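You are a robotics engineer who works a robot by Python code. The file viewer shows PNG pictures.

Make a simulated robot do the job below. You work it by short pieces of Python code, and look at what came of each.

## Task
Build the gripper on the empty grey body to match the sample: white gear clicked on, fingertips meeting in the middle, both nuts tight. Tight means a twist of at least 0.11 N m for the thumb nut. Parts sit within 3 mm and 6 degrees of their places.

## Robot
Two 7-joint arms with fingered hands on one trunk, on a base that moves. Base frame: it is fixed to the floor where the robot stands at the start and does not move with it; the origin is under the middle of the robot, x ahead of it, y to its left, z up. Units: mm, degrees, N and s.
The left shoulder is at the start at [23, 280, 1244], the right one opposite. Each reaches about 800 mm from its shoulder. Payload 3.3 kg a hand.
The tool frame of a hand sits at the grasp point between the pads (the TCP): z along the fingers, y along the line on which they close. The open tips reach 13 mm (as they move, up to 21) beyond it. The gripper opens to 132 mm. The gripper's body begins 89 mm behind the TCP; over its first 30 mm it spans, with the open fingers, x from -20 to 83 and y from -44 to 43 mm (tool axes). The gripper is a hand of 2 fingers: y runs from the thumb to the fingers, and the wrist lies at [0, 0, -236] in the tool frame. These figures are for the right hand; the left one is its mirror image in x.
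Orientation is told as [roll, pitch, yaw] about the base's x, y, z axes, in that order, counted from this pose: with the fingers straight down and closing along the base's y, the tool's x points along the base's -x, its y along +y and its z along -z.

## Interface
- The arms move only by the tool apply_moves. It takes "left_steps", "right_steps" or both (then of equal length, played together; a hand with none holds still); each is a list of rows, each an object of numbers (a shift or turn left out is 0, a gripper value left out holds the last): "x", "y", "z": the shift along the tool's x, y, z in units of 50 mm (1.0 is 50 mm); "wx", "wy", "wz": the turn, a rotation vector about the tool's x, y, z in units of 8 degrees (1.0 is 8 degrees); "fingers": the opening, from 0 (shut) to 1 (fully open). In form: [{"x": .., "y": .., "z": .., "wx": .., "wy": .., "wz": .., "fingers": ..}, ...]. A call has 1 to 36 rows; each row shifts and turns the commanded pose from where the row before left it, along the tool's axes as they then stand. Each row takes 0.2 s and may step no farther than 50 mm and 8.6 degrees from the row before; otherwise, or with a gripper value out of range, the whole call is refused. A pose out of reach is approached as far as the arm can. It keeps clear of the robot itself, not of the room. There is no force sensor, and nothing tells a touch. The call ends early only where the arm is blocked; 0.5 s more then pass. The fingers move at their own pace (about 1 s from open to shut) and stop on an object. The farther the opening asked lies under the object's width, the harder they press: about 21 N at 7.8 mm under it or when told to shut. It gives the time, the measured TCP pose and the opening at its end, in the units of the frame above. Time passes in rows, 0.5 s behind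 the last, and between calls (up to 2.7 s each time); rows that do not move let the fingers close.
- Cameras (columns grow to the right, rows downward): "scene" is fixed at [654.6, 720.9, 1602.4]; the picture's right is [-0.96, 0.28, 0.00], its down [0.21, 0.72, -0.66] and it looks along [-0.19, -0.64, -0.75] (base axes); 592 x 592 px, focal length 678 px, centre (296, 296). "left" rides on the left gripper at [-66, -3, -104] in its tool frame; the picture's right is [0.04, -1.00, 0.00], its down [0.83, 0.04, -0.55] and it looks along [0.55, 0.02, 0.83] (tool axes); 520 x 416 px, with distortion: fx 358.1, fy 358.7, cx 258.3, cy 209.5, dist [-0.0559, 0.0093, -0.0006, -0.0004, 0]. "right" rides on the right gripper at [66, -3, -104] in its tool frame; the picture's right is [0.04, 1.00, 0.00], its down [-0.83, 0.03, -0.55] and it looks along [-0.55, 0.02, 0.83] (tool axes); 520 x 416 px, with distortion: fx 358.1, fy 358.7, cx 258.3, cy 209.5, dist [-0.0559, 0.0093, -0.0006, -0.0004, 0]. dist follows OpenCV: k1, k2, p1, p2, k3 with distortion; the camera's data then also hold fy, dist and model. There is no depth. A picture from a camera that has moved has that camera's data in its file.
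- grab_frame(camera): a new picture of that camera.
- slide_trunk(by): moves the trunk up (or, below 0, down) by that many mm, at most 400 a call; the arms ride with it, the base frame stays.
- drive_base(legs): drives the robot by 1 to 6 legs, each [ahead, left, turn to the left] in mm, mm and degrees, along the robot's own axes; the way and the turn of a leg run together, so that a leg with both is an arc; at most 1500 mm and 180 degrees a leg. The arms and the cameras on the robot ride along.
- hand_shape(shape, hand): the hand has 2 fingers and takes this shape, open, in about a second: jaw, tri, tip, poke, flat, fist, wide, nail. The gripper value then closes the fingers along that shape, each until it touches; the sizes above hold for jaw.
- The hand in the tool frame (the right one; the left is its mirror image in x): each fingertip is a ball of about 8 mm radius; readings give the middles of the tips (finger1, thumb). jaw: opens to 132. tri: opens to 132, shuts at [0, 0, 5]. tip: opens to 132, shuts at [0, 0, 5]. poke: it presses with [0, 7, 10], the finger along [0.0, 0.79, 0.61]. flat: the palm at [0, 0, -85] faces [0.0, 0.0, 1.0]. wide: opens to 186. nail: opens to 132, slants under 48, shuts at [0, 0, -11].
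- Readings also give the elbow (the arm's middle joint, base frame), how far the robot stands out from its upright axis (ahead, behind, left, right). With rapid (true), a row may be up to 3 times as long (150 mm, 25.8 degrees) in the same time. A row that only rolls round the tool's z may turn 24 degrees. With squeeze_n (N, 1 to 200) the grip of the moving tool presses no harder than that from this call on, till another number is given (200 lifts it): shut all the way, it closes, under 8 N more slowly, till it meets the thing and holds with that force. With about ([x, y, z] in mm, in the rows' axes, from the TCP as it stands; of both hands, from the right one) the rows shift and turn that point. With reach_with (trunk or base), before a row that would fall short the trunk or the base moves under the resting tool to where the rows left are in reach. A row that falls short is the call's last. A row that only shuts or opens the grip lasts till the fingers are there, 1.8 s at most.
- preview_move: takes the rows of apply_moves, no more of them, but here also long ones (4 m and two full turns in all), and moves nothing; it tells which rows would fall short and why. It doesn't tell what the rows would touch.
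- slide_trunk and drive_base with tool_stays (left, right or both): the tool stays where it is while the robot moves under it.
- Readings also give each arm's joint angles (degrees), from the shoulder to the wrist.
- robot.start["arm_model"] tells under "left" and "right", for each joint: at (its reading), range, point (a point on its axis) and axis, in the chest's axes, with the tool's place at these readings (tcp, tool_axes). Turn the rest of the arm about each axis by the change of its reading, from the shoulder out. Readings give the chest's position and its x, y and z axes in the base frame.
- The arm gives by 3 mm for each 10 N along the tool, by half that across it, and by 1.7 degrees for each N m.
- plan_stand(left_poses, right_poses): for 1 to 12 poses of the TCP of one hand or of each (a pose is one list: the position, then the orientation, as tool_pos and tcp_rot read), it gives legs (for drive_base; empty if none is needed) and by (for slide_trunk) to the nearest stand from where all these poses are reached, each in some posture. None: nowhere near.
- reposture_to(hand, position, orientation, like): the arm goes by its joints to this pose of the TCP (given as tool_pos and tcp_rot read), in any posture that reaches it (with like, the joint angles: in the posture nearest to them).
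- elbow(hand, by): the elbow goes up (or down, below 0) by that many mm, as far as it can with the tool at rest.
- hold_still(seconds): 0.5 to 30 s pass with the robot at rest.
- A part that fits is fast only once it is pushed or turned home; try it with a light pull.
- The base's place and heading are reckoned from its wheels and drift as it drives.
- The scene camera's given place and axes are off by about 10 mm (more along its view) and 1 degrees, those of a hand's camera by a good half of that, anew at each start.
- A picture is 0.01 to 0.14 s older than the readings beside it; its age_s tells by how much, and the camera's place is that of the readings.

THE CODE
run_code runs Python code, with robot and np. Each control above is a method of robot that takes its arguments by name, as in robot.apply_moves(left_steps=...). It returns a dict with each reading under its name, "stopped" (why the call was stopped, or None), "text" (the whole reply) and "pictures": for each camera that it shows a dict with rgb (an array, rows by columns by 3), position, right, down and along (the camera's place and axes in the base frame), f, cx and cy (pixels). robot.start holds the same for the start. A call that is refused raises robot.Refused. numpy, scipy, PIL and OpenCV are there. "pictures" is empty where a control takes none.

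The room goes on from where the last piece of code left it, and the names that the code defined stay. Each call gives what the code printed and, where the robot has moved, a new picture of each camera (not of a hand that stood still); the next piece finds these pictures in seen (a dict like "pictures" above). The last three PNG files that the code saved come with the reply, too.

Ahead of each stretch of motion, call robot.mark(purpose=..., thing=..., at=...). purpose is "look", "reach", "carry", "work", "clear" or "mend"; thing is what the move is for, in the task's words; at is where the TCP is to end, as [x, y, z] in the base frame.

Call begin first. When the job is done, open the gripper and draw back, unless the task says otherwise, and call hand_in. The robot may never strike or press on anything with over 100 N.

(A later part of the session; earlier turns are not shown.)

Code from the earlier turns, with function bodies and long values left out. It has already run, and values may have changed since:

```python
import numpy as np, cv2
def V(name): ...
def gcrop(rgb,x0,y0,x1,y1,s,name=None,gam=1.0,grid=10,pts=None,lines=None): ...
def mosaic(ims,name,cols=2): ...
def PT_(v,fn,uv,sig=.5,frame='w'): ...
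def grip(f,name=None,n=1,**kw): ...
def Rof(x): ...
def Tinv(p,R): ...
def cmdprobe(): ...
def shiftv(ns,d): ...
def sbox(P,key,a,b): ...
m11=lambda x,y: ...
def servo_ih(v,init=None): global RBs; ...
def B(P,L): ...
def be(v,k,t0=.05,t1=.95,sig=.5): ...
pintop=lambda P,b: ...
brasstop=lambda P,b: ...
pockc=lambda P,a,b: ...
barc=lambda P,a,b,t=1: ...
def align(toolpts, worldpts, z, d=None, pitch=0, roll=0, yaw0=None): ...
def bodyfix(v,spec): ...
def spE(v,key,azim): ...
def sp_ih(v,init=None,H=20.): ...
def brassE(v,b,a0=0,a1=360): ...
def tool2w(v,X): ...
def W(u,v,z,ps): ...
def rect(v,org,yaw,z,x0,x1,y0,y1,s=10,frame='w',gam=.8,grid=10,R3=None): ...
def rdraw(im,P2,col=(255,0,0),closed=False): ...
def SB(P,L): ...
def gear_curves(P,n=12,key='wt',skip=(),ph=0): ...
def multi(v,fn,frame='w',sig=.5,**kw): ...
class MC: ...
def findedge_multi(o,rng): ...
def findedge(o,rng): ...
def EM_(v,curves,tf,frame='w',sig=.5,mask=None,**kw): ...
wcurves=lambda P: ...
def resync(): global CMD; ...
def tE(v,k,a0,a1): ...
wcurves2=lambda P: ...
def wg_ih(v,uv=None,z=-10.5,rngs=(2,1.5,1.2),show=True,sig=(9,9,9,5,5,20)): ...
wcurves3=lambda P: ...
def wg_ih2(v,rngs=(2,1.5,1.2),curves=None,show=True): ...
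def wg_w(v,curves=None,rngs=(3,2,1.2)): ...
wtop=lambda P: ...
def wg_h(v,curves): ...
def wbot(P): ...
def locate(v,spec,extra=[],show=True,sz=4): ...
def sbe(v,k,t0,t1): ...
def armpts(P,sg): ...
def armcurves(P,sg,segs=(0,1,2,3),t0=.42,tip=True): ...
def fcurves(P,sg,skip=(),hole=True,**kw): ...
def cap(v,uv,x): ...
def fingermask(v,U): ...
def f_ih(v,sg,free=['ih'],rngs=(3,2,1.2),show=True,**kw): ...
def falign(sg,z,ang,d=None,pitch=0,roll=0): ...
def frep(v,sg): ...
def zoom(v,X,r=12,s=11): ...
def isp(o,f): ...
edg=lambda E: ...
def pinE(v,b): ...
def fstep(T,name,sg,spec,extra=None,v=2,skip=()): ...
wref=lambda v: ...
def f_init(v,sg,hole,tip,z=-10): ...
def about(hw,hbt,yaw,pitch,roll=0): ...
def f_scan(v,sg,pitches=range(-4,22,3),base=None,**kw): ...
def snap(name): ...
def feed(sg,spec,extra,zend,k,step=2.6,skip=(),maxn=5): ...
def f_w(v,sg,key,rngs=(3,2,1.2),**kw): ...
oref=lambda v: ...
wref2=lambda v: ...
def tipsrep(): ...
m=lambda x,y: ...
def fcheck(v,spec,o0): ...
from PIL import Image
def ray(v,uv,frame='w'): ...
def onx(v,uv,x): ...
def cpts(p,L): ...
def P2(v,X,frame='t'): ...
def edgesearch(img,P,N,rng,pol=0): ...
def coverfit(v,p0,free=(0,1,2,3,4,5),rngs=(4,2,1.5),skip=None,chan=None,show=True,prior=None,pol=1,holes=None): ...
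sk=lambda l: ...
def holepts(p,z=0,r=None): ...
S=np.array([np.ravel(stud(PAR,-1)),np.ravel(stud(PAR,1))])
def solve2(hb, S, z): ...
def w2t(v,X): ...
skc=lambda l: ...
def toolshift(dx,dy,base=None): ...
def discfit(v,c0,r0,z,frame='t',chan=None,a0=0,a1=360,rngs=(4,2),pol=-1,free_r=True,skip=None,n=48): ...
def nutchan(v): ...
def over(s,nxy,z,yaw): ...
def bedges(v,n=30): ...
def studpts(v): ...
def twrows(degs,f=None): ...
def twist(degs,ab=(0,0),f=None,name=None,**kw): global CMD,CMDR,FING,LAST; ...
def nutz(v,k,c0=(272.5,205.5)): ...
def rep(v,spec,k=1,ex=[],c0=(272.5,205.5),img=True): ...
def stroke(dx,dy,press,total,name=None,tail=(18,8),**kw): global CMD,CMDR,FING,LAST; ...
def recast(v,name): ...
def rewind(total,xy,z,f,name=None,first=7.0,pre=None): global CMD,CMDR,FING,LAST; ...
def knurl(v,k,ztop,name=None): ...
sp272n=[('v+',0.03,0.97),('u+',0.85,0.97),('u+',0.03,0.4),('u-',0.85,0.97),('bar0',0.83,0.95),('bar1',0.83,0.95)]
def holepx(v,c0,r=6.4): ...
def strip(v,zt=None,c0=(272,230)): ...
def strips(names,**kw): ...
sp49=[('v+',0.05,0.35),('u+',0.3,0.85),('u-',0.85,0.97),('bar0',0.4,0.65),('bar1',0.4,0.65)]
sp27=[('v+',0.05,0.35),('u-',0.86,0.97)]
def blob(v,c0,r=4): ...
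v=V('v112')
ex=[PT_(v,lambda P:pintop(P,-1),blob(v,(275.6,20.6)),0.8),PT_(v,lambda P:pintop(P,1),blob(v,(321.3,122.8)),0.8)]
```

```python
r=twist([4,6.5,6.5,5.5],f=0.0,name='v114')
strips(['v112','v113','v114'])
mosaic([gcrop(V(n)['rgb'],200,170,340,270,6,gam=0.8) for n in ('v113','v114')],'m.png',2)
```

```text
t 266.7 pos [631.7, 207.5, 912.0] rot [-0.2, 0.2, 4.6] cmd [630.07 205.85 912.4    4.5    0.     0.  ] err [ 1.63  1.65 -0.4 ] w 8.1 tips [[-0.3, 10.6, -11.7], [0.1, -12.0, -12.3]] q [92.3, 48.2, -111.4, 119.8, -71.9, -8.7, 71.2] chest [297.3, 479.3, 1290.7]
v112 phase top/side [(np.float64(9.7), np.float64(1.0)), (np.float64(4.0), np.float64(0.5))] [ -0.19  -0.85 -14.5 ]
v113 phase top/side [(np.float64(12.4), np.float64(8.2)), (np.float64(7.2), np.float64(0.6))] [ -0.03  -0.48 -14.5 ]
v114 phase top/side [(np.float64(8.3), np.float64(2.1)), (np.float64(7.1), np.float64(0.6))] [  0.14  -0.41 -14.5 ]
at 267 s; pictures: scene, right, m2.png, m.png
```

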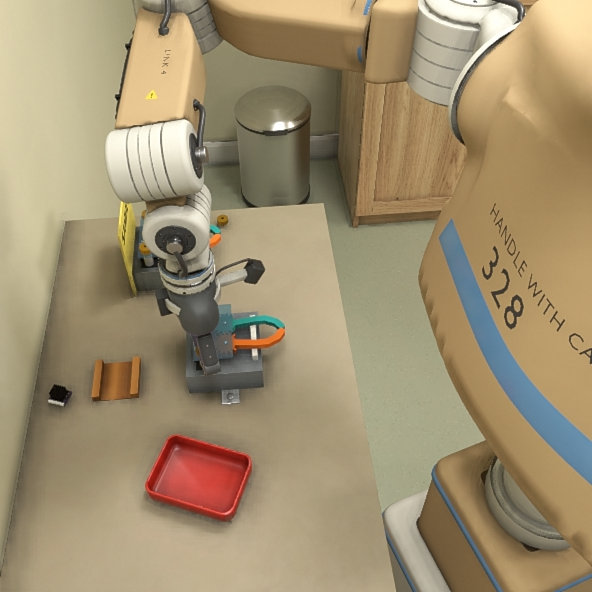

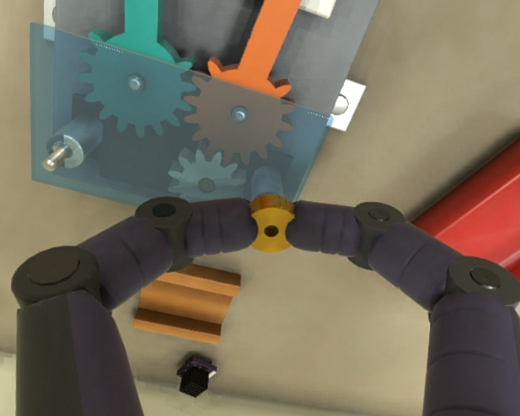

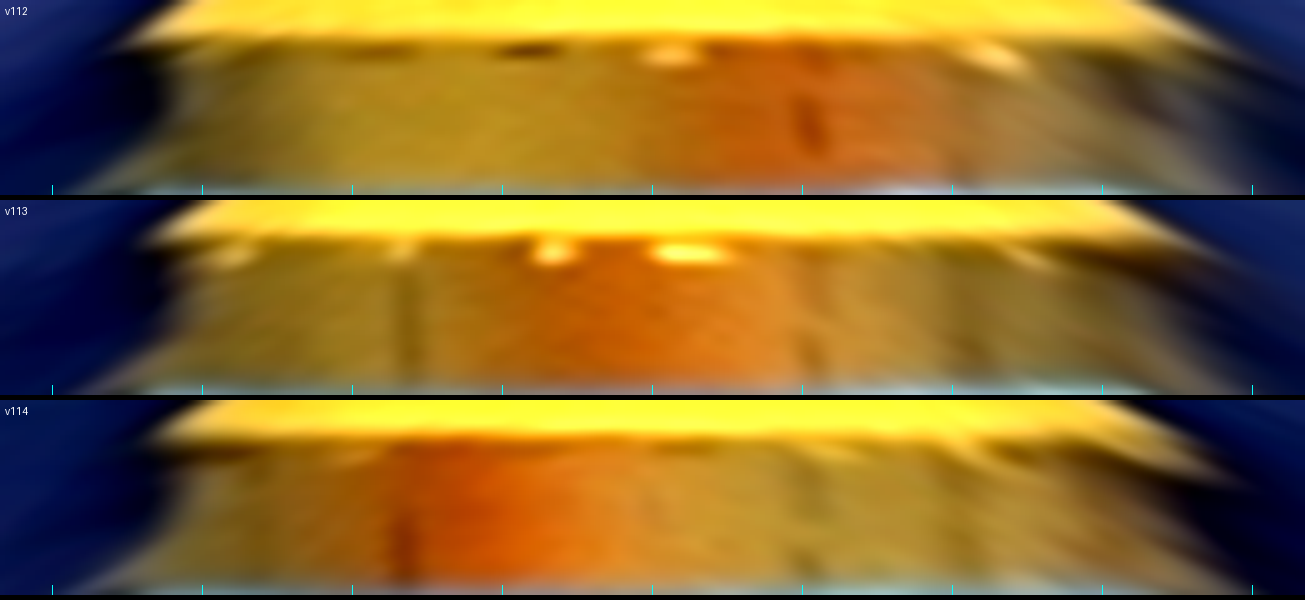

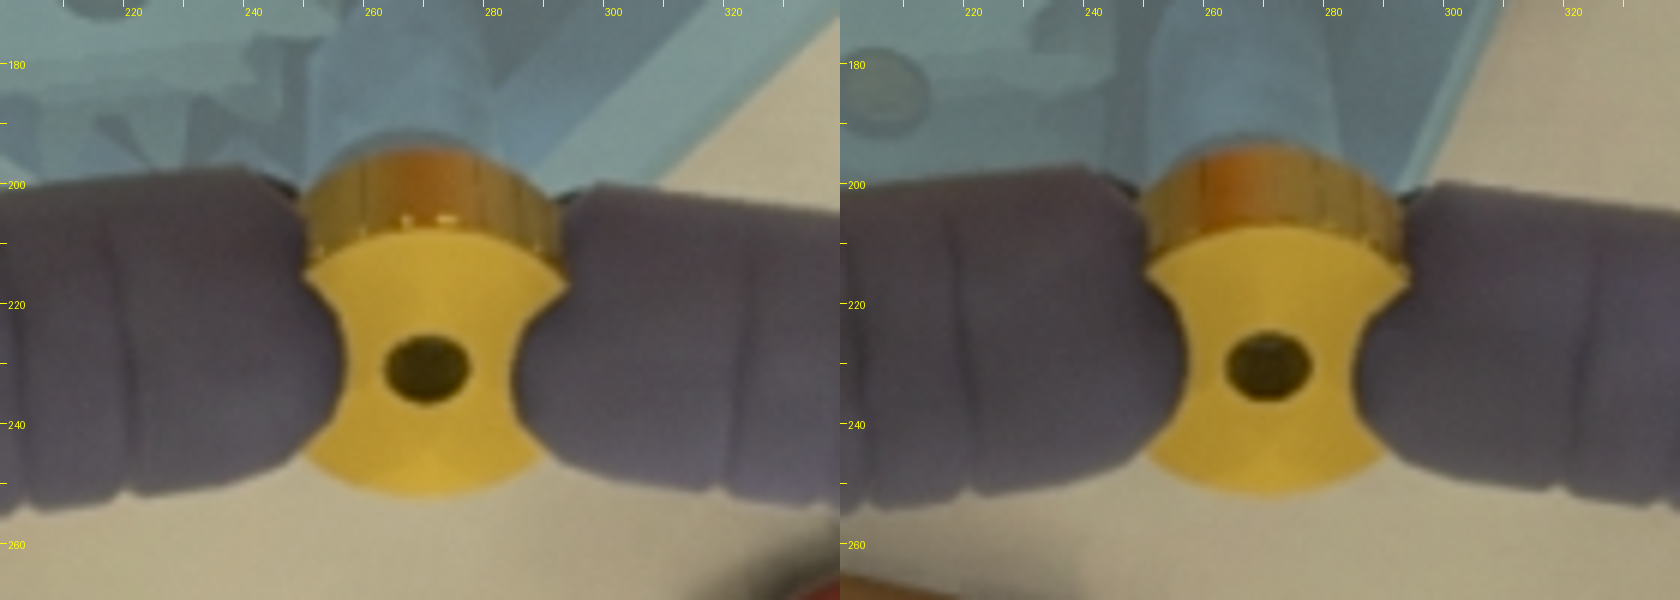

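```python
r=twist([0,12,22.5,24,22,12],f=0.0,name='v115',squeeze_n=10)
strips(['v113','v114','v115'])
rep(V('v115'),sp272n,c0=(271,230))
```

```text
t 268.2 pos [630.6, 206.5, 913.2] rot [-0.1, -0.1, -87.7] cmd [630.07 205.85 912.4  -88.     0.     0.  ] err [0.53 0.65 0.8 ] w 8.2 tips [[-0.1, 12.1, -11.9], [-0.5, -12.1, -12.2]] q [90.2, 48.3, -109.4, 119.0, -72.9, -9.5, 162.9] chest [297.5, 480.2, 1292.8]
v113 phase top/side [(np.float64(12.4), np.float64(8.2)), (np.float64(7.2), np.float64(0.6))] [ -0.03  -0.48 -14.5 ]
v114 phase top/side [(np.float64(8.3), np.float64(2.1)), (np.float64(7.1), np.float64(0.6))] [  0.14  -0.41 -14.5 ]
v115 phase top/side [(np.float64(11.0), np.float64(4.0)), (np.float64(9.6), np.float64(1.4))] [  0.39  -0.64 -14.5 ]
d_v115 [ 0.61 -0.18  0.37 -0.07  0.05  0.24] +- [0.09 0.09 0.12 0.11 0.11 0.07]
rms {'v115': 0.34}
v115 stud in tool [ 0.16 -0.64 -8.84] hand z 912.77 nut top z 926.94 side px [-0.12 -0.01] hole [270.31 230.  ] [6.98 5.55]
at 268 s; pictures: scene, right, m2.png, m.png
```

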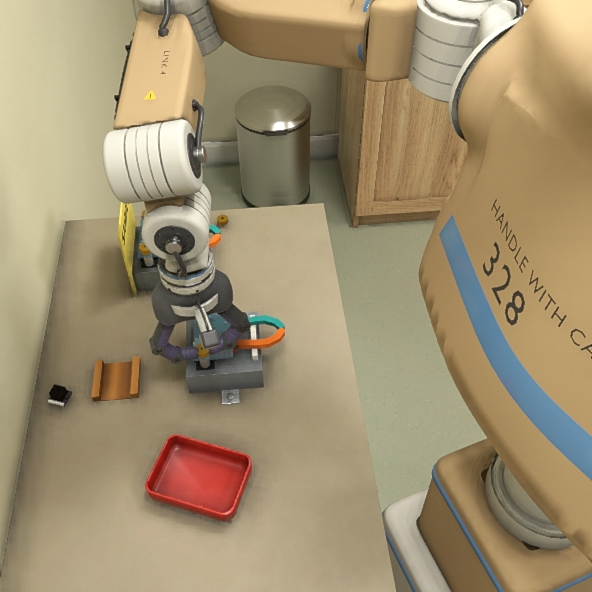

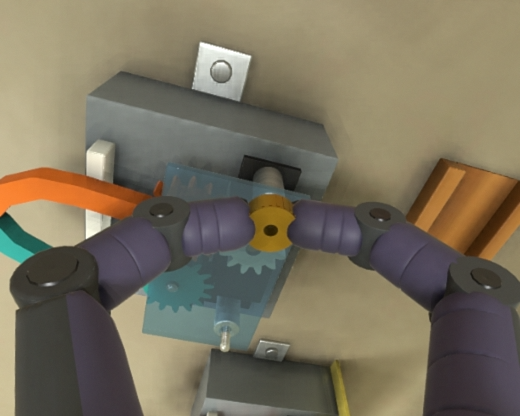

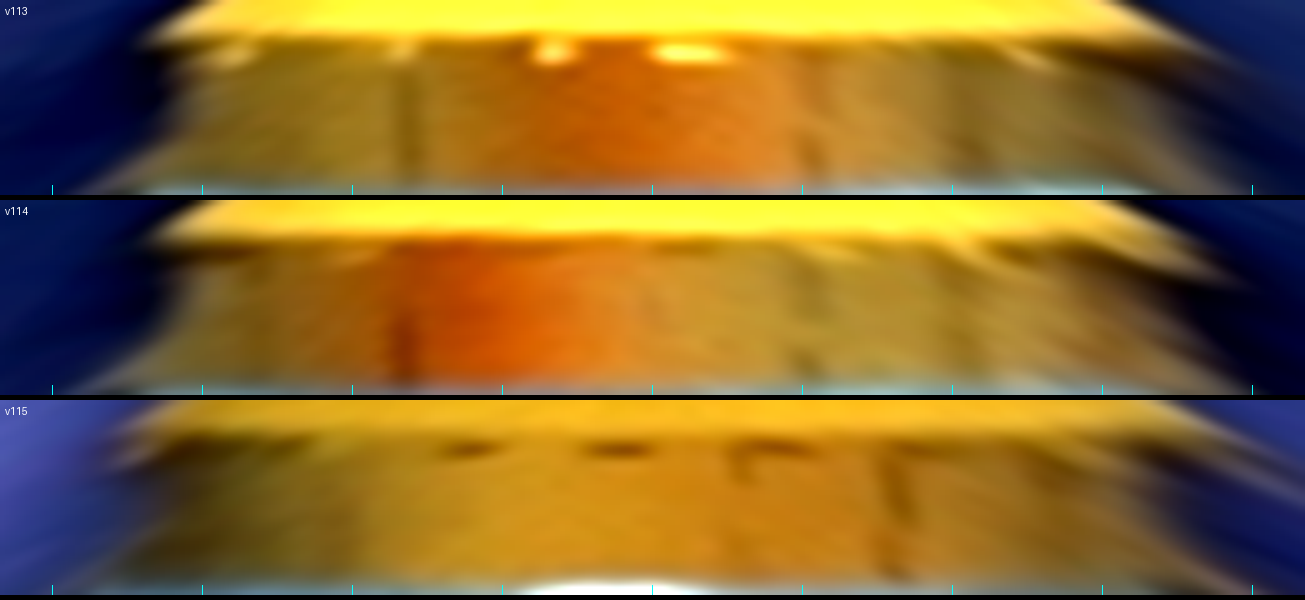

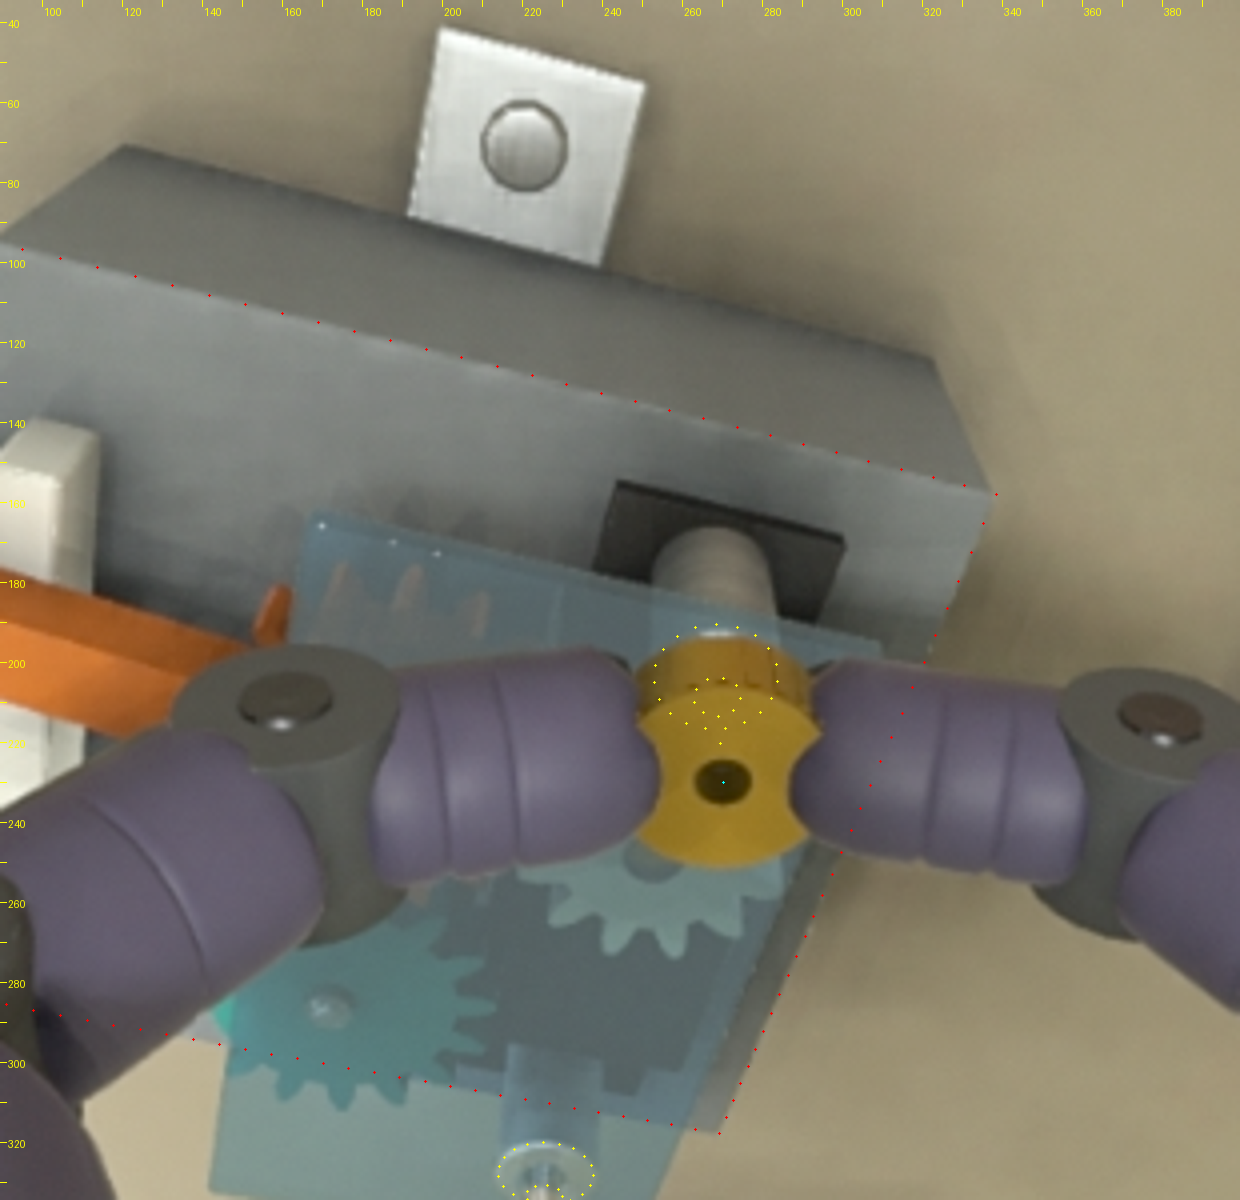

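```python
NUTTOP=926.9
r=grip(0.2)
r=rewind(240,(630.1,205.8),912.6,0.2,'v116')
strips(['v115','v116'])
v=V('v116'); Image.fromarray(v['rgb']).resize((1040,832),Image.LANCZOS).save('h.png')
```

```text
t 269.5 pos [631.2, 206.3, 913.5] rot [-0.3, 0.0, -87.5] cmd [630.07 205.85 912.4  -88.     0.     0.  ] err [1.13 0.45 1.1 ] w 26.7 tips [[0.3, 21.6, -10.3], [0.2, -21.3, -10.7]] q [90.2, 48.4, -109.4, 119.1, -72.9, -9.5, 162.8] chest [297.1, 480.2, 1292.7]
t 272.3 pos [631.1, 206.4, 913.0] rot [0.2, -0.1, 152.3] cmd [630.1 205.8 912.6 152.    0.    0. ] err [1.  0.6 0.4] w 26.7 tips [[0.3, 21.6, -10.3], [-0.8, -21.0, -11.4]] q [100.2, 44.9, -124.6, 120.1, -62.5, -7.5, -75.0] chest [297.0, 480.3, 1292.8]
v115 phase top/side [(np.float64(11.1), np.float64(4.0)), (np.float64(9.7), np.float64(1.4))] [  0.25  -0.62 -14.3 ]
v116 phase top/side [(np.float64(14.1), np.float64(2.7)), (np.float64(13.6), np.float64(2.9))] [  0.3   -0.19 -14.1 ]
at 272 s; pictures: scene, right, m2.png, h.png
```

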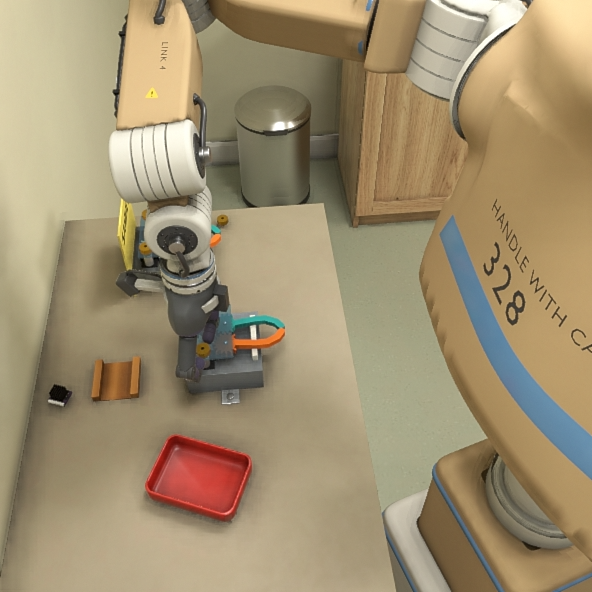

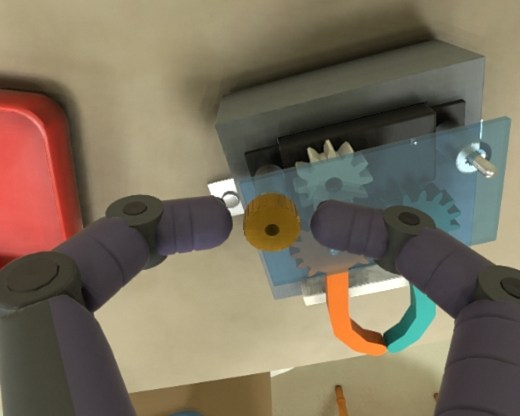

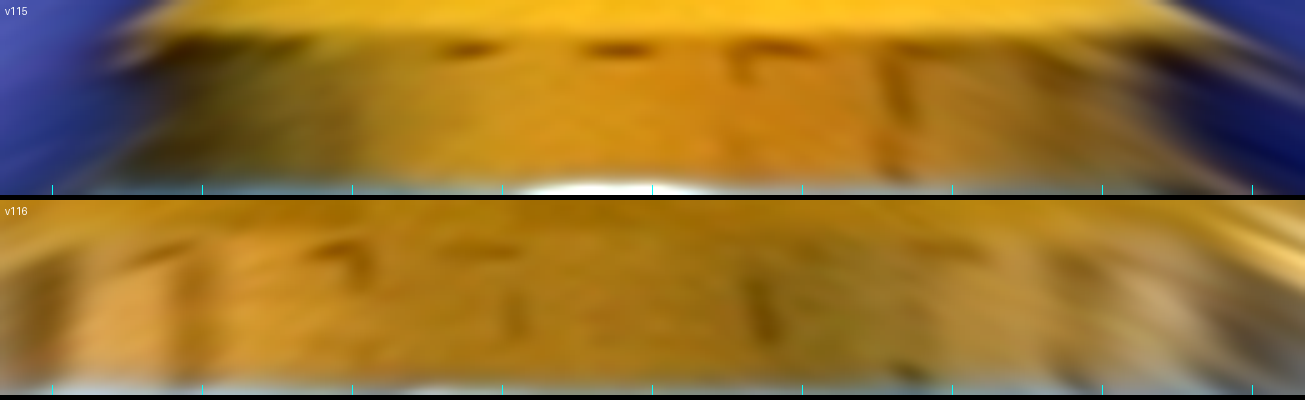

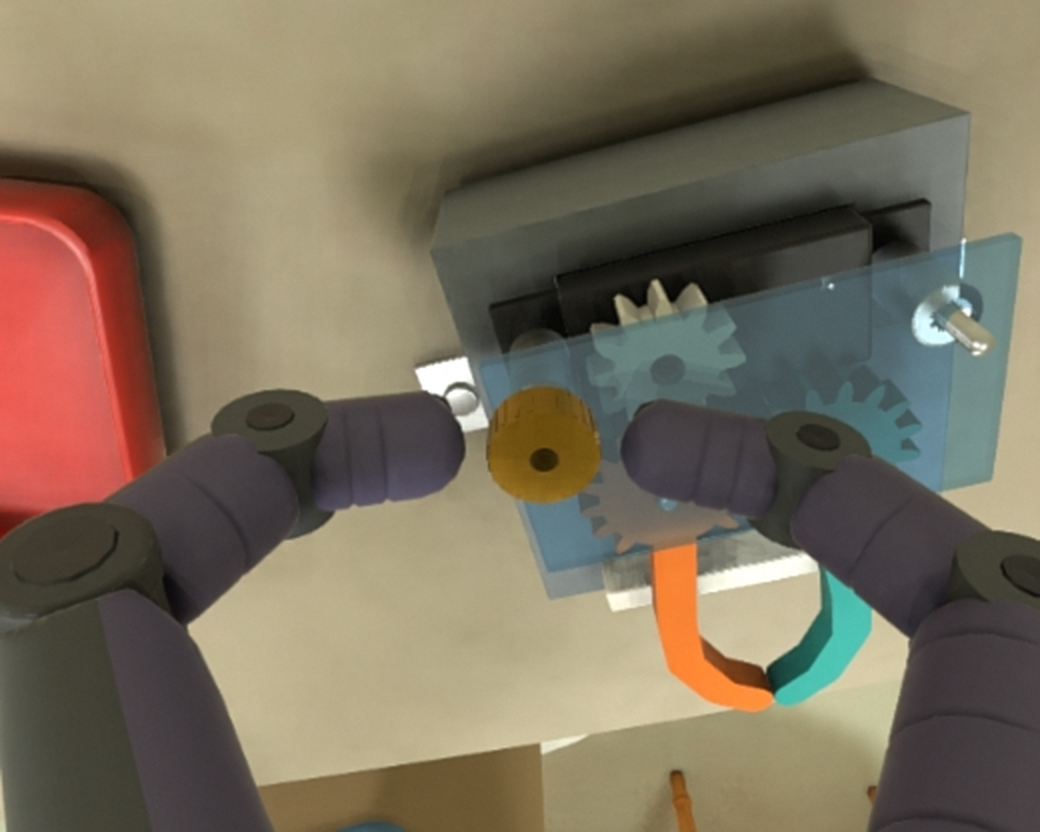

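```python
r=grip(0.0,n=2,squeeze_n=10,name='v117')
r=twist([6,12,12,7.5],f=0.0,name='v118')
strips(['v116','v117','v118'])
mosaic([gcrop(V(n)['rgb'],200,170,340,270,6,gam=0.8) for n in ('v117','v118')],'m.png',2)
```

```text
t 273.6 pos [629.7, 207.1, 912.6] rot [0.1, -0.1, 152.0] cmd [630.1 205.8 912.6 152.    0.    0. ] err [-0.4  1.3  0. ] w 13.2 tips [[-0.3, 13.4, -11.6], [-0.1, -15.0, -11.2]] q [100.1, 44.9, -124.6, 120.2, -62.5, -7.6, -74.8] chest [297.1, 479.9, 1292.7]
t 274.9 pos [629.8, 206.9, 913.0] rot [0.1, -0.3, 114.7] cmd [630.1 205.8 912.6 114.5   0.    0. ] err [-0.3  1.1  0.4] w 10.1 tips [[-0.1, 11.3, -11.7], [0.1, -14.5, -12.1]] q [100.4, 45.8, -123.2, 120.6, -63.7, -6.7, -37.7] chest [297.4, 478.4, 1289.5]
v116 phase top/side [(np.float64(14.1), np.float64(2.7)), (np.float64(13.6), np.float64(2.9))] [  0.3   -0.19 -14.1 ]
v117 phase top/side [(np.float64(13.0), np.float64(2.7)), (np.float64(12.0), np.float64(1.2))] [ -0.05  -0.65 -14.1 ]
v118 phase top/side [(np.float64(4.1), np.float64(4.4)), (np.float64(9.1), np.float64(1.5))] [ -0.43  -0.89 -14.1 ]
at 275 s; pictures: scene, right, m2.png, m.png
```

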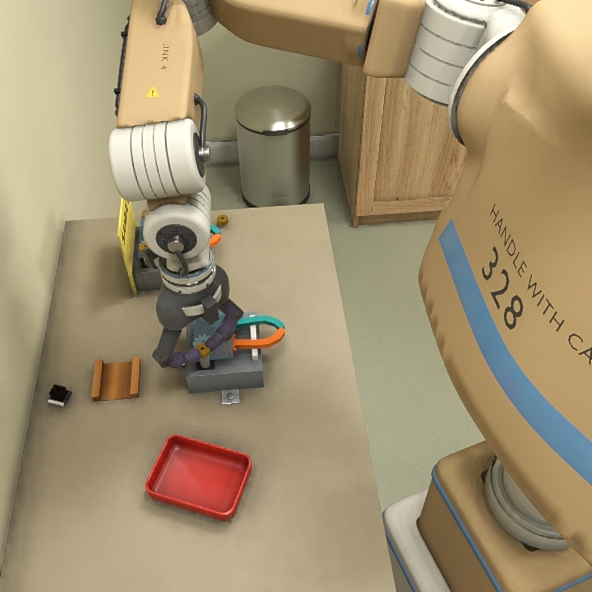

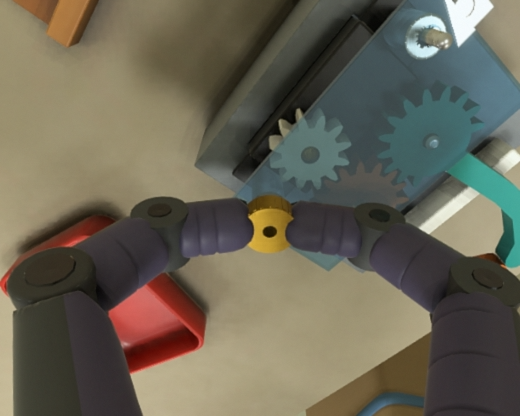

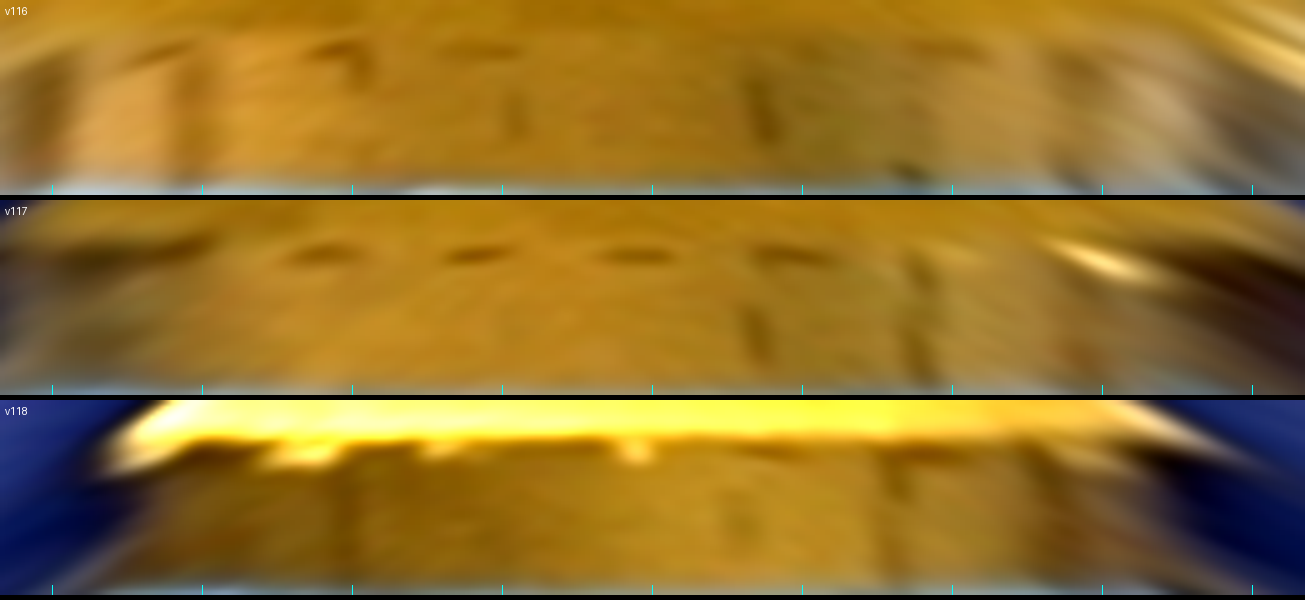

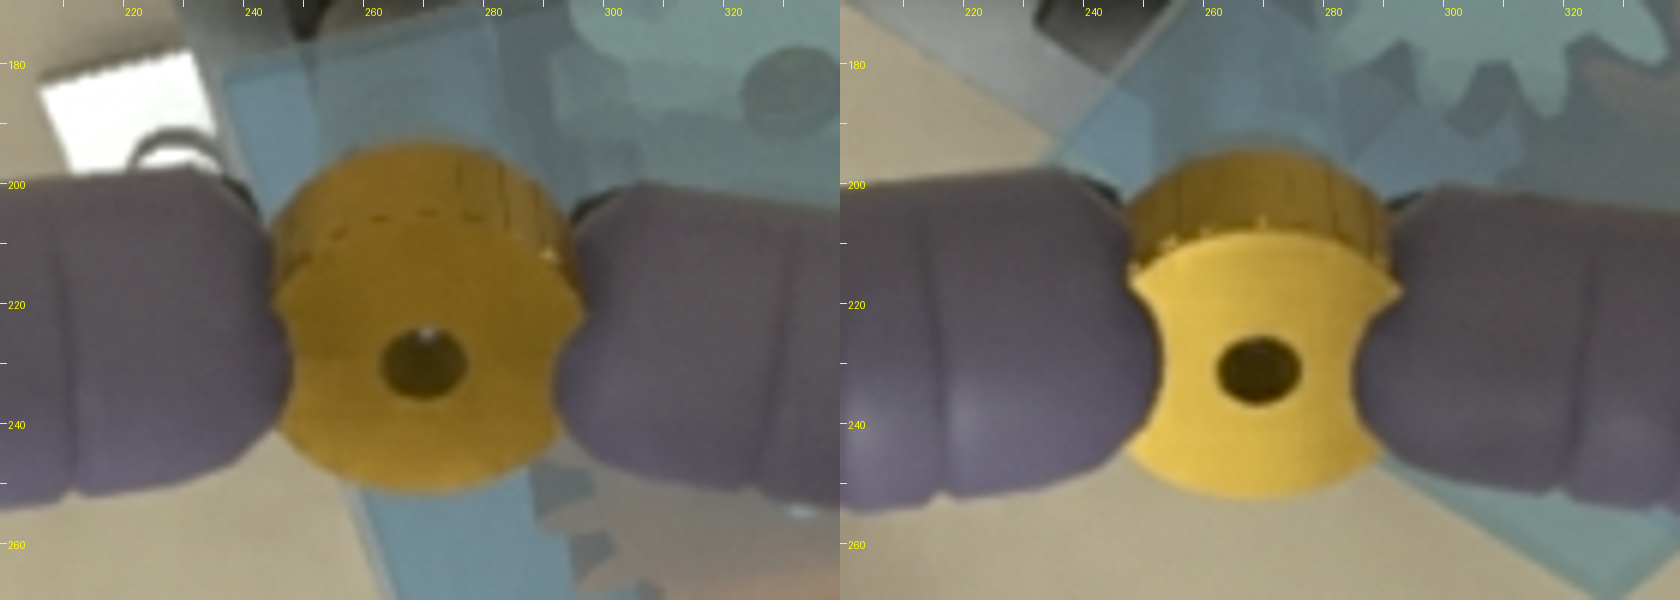

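```python
r=grip(0.0,n=2,squeeze_n=200,name='v119')
r=twist([4,6],f=0.0,name='v120')
strips(['v118','v119','v120'])
mosaic([gcrop(V(n)['rgb'],200,170,340,270,6,gam=0.8) for n in ('v119','v120')],'m.png',2)
```

```text
t 275.4 pos [630.0, 207.0, 913.1] rot [0.2, -0.3, 115.0] cmd [630.1 205.8 912.6 114.5   0.    0. ] err [-0.1  1.2  0.5] w 8.4 tips [[-0.1, 11.3, -11.7], [0.1, -13.6, -12.0]] q [100.4, 45.8, -123.2, 120.6, -63.7, -6.7, -37.9] chest [297.5, 478.5, 1289.6]
t 276.2 pos [630.1, 207.1, 913.1] rot [0.0, -0.1, 105.0] cmd [630.1 205.8 912.6 104.5   0.    0. ] err [0.  1.3 0.5] w 7.6 tips [[-0.7, 10.9, -11.2], [0.1, -13.6, -12.0]] q [99.7, 46.1, -122.2, 120.8, -64.5, -7.4, -27.8] chest [297.2, 478.7, 1289.6]
v118 phase top/side [(np.float64(4.1), np.float64(4.4)), (np.float64(9.1), np.float64(1.5))] [ -0.43  -0.89 -14.1 ]
v119 phase top/side [(np.float64(4.4), np.float64(9.7)), (np.float64(9.0), np.float64(2.2))] [ -0.34  -0.65 -14.1 ]
v120 phase top/side [(np.float64(0.2), np.float64(3.5)), (np.float64(7.7), np.float64(1.7))] [ -0.34  -0.71 -14.1 ]
at 276 s; pictures: scene, right, m2.png, m.png
```

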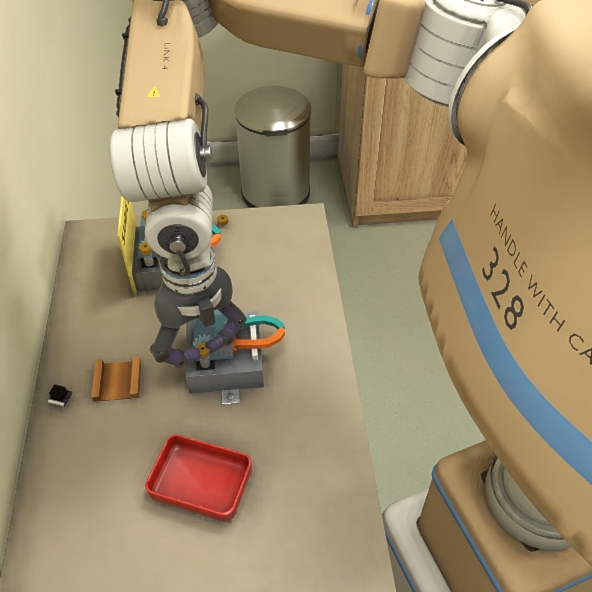

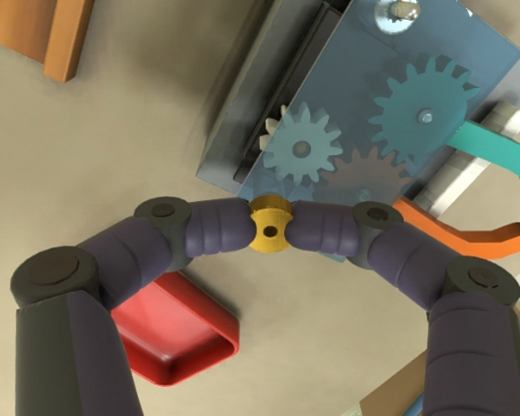

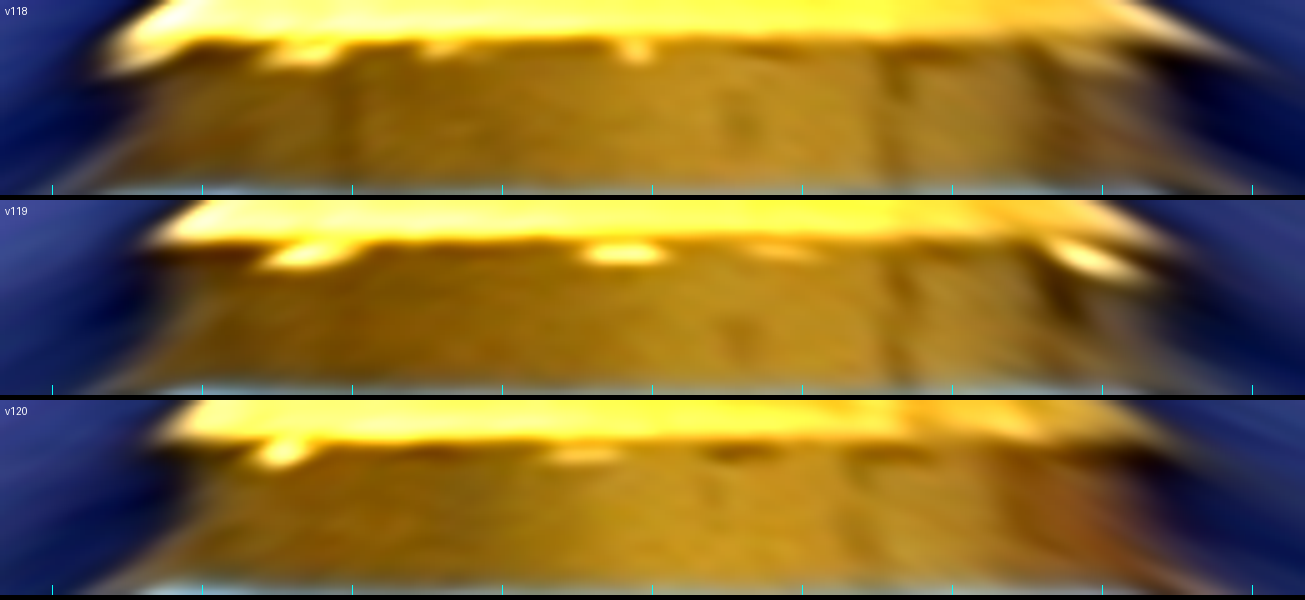

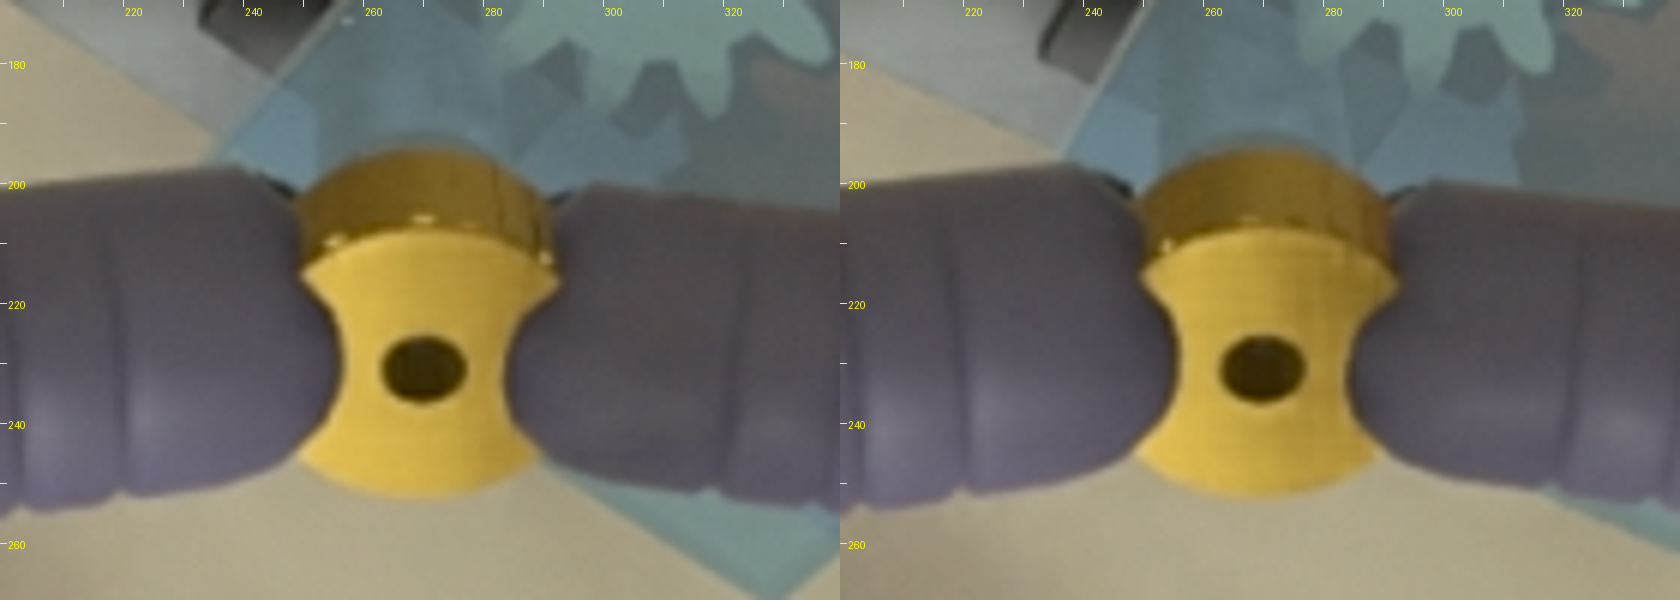

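```python
r=twist([5,7],f=0.0,name='v121')
strips(['v119','v120','v121'])
mosaic([gcrop(V(n)['rgb'],200,170,340,270,6,gam=0.8) for n in ('v120','v121')],'m.png',2)
```

```text
t 277.0 pos [630.4, 203.8, 912.8] rot [0.0, -0.1, 92.6] cmd [630.1 205.8 912.6  92.5   0.    0. ] err [ 0.3 -2.   0.2] w 7.1 tips [[-0.1, 10.5, -12.2], [0.1, -13.6, -12.0]] q [98.9, 46.6, -121.0, 120.7, -65.4, -7.4, -15.8] chest [296.4, 478.2, 1288.3]
v119 phase top/side [(np.float64(4.4), np.float64(9.7)), (np.float64(9.0), np.float64(2.2))] [ -0.34  -0.65 -14.1 ]
v120 phase top/side [(np.float64(0.2), np.float64(3.5)), (np.float64(7.7), np.float64(1.7))] [ -0.34  -0.71 -14.1 ]
v121 phase top/side [(np.float64(8.1), np.float64(5.4)), (np.float64(11.8), np.float64(0.5))] [ -2.96  -0.72 -14.1 ]
at 277 s; pictures: scene, right, m2.png, m.png
```

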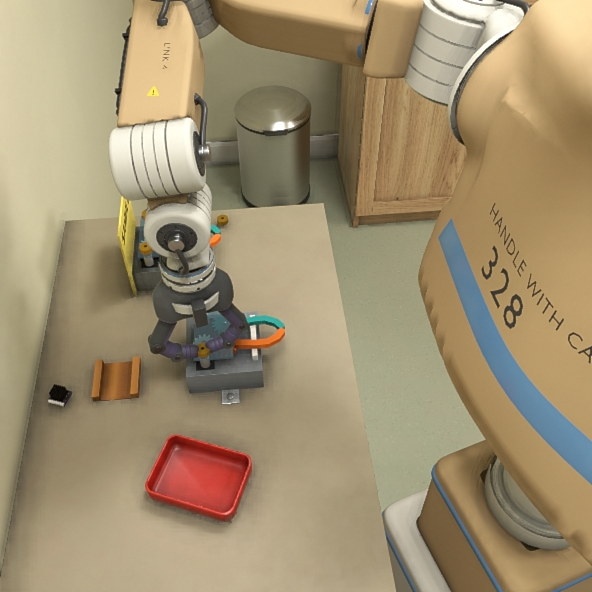

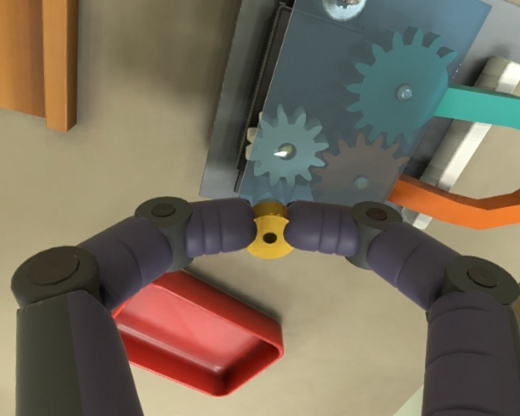

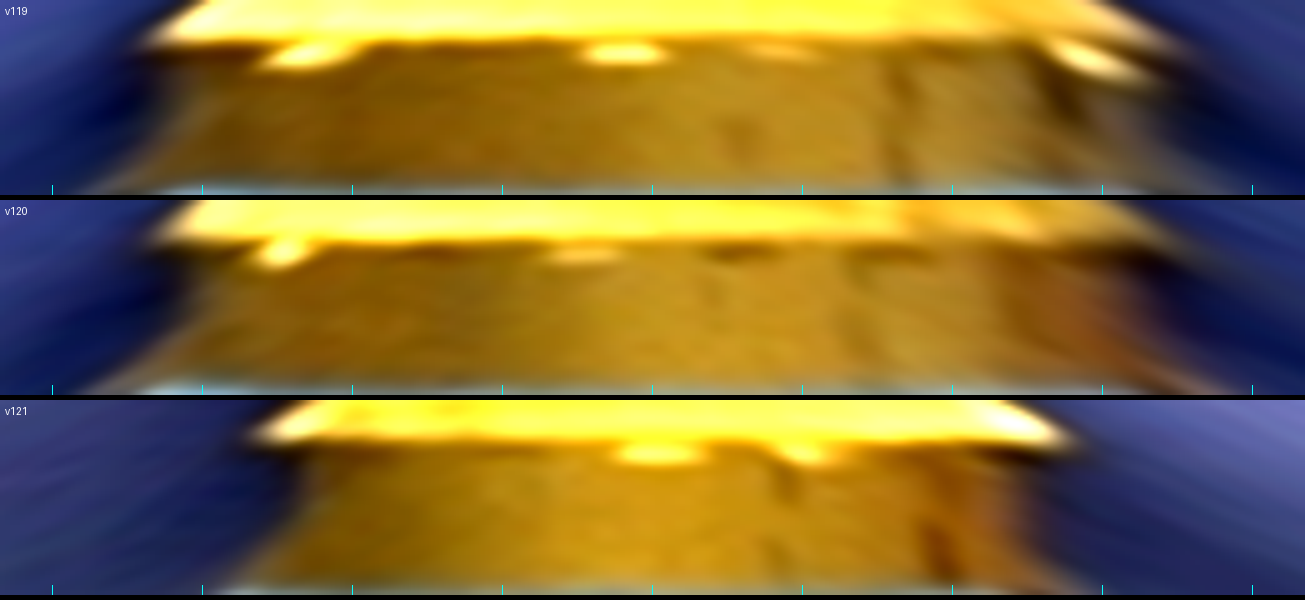

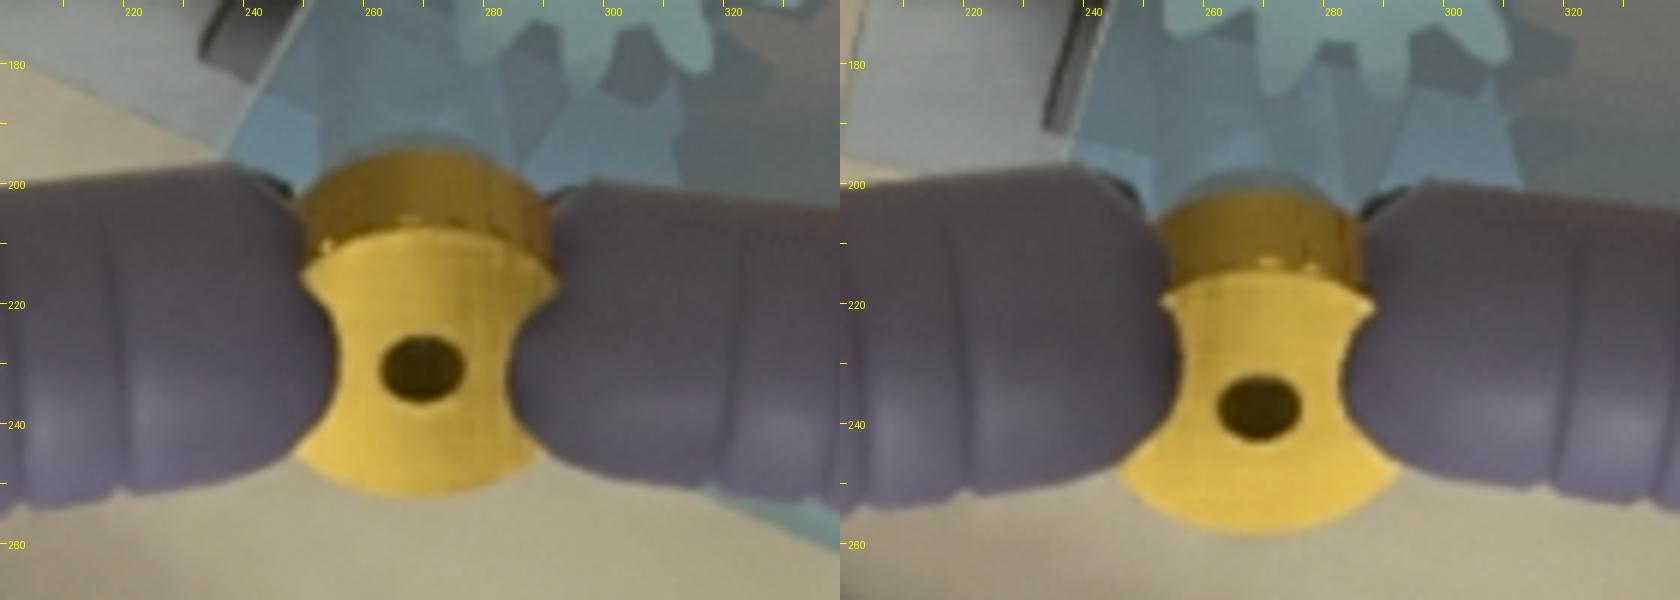

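```python
snap('v122')
ims=[]
specs={'v116':[('u+',0.03,0.97),('v+',0.7,0.97),('v-',0.72,0.97),('v+',0.03,0.2)],
       'v117':[('u+',0.03,0.97),('v+',0.8,0.97),('v-',0.72,0.97),('v+',0.03,0.2)],
       'v118':[('u+',0.15,0.97),('v+',0.82,0.97),('bar0',0.3,0.55),('bar1',0.3,0.55)],
       'v119':[('u+',0.15,0.97),('v+',0.82,0.97),('bar0',0.3,0.55),('bar1',0.3,0.55)],
       'v120':[('u+',0.25,0.97),('v+',0.82,0.97),('bar0',0.3,0.55),('bar1',0.3,0.55)],
       'v121':[('u+',0.3,0.97),('v+',0.82,0.97),('bar0',0.3,0.55),('bar1',0.3,0.55)]}
for n,sp in specs.items():
    v=V(n)
    if n=='v121': v=recast(v,'v121r'); v['cmdR']=Rof(V(n)['cmd'])
    c,ax=holepx(v,(270,231) if n!='v121' else (270,237))
    o=locate(v,sp,[PT_(v,lambda P:np.array([[S[1][0],S[1][1],926.9]]),c,0.5)])
    ims.append(gcrop(v['rgb'],170,0,520,330,2,gam=0.8,pts=[(bedges(v),'red'),(studpts(v),'yellow')]))
mosaic(ims,'m.png',3)
print(holepx(V('v122'),(270,237)))
Image.fromarray(V('v122')['rgb']).resize((1040,832),Image.LANCZOS).save('h.png')
```

```text
d_v116 [-0.16 -0.05 -0.7   0.07 -0.04  0.21] +- [0.09 0.08 0.15 0.1  0.12 0.06]
rms {'v116': 0.44}
d_v117 [-0.6  -0.31 -1.4   0.06 -0.03  0.07] +- [0.09 0.08 0.15 0.11 0.12 0.06]
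rms {'v117': 0.45}
d_v118 [-0.63 -0.5  -0.39  0.02 -0.07  0.06] +- [0.11 0.17 0.21 0.11 0.11 0.11]
rms {'v118': 0.33}
d_v119 [-0.21 -0.38 -0.23  0.02 -0.07  0.08] +- [0.11 0.17 0.21 0.12 0.11 0.11]
rms {'v119': 0.31}
d_v120 [-0.14  0.17 -0.96  0.   -0.04  0.13] +- [0.12 0.19 0.21 0.12 0.12 0.11]
rms {'v120': 0.54}
d_v121r [-0.74 -0.06 -1.25  0.01 -0.04  0.06] +- [0.1  0.2  0.17 0.11 0.11 0.1 ]
rms {'v121r': 0.29}
(array([269.44, 237.59]), array([6.87, 5.42]))
at 277 s; pictures: h.png
```

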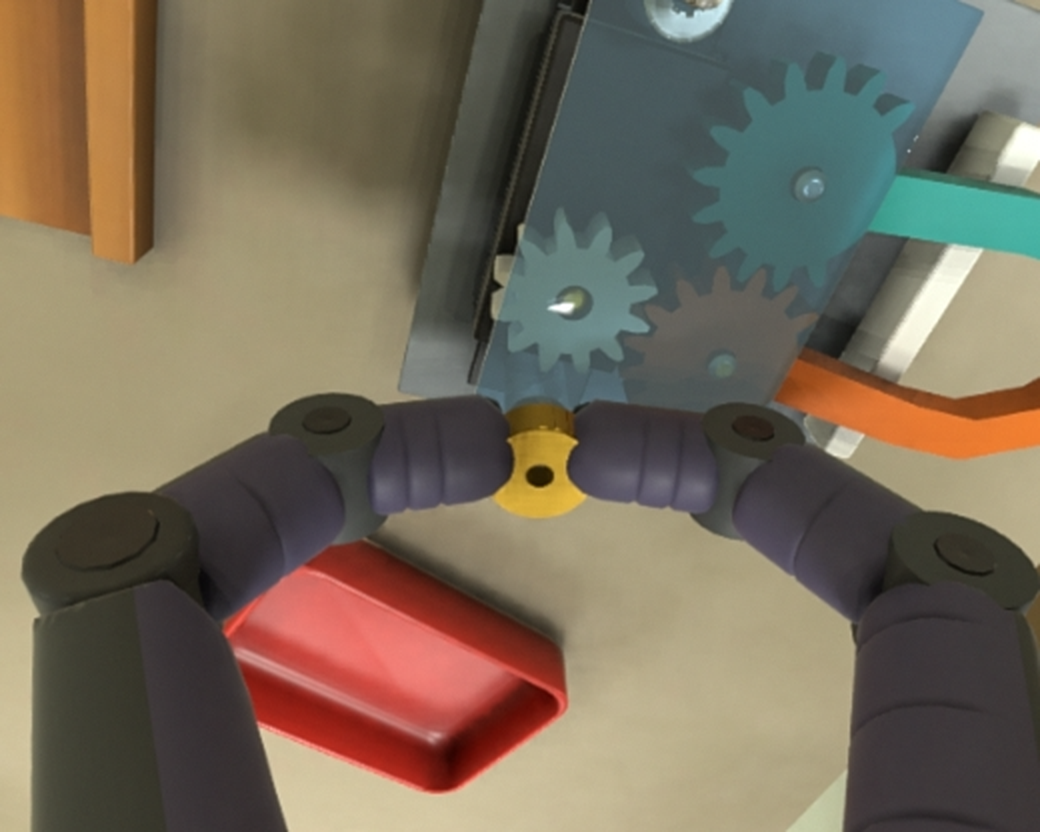

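```python
r=grip(0.18,name='v123')
r=grip(0.0,n=3,squeeze_n=200,name='v124')
strips(['v122','v123','v124'])
mosaic([gcrop(V(n)['rgb'],200,170,340,270,6,gam=0.8) for n in ('v123','v124')],'m.png',2)
```

```text
t 278.1 pos [630.6, 207.2, 912.9] rot [0.1, -0.2, 92.7] cmd [630.1 205.8 912.6  92.5   0.    0. ] err [0.5 1.4 0.3] w 23.1 tips [[-0.4, 19.2, -11.0], [0.4, -20.9, -11.9]] q [98.9, 46.4, -121.0, 120.6, -65.4, -7.5, -15.7] chest [297.2, 479.5, 1288.2]
t 279.5 pos [630.1, 204.4, 912.8] rot [0.1, -0.2, 92.8] cmd [630.1 205.8 912.6  92.5   0.    0. ] err [ 0.  -1.4  0.2] w 11.1 tips [[-0.2, 11.8, -11.9], [-0.5, -13.9, -13.0]] q [98.9, 46.5, -121.0, 120.7, -65.4, -7.4, -15.9] chest [296.2, 478.2, 1288.3]
v122 phase top/side [(np.float64(8.1), np.float64(5.9)), (np.float64(11.2), np.float64(0.4))] [ -2.96  -0.72 -14.1 ]
v123 phase top/side [(np.float64(11.4), np.float64(5.6)), (np.float64(3.7), np.float64(2.5))] [ -0.44  -0.26 -14.1 ]
v124 phase top/side [(np.float64(10.9), np.float64(3.1)), (np.float64(7.2), np.float64(0.9))] [ -1.51  -0.55 -14.1 ]
at 280 s; pictures: scene, right, m2.png, m.png
```

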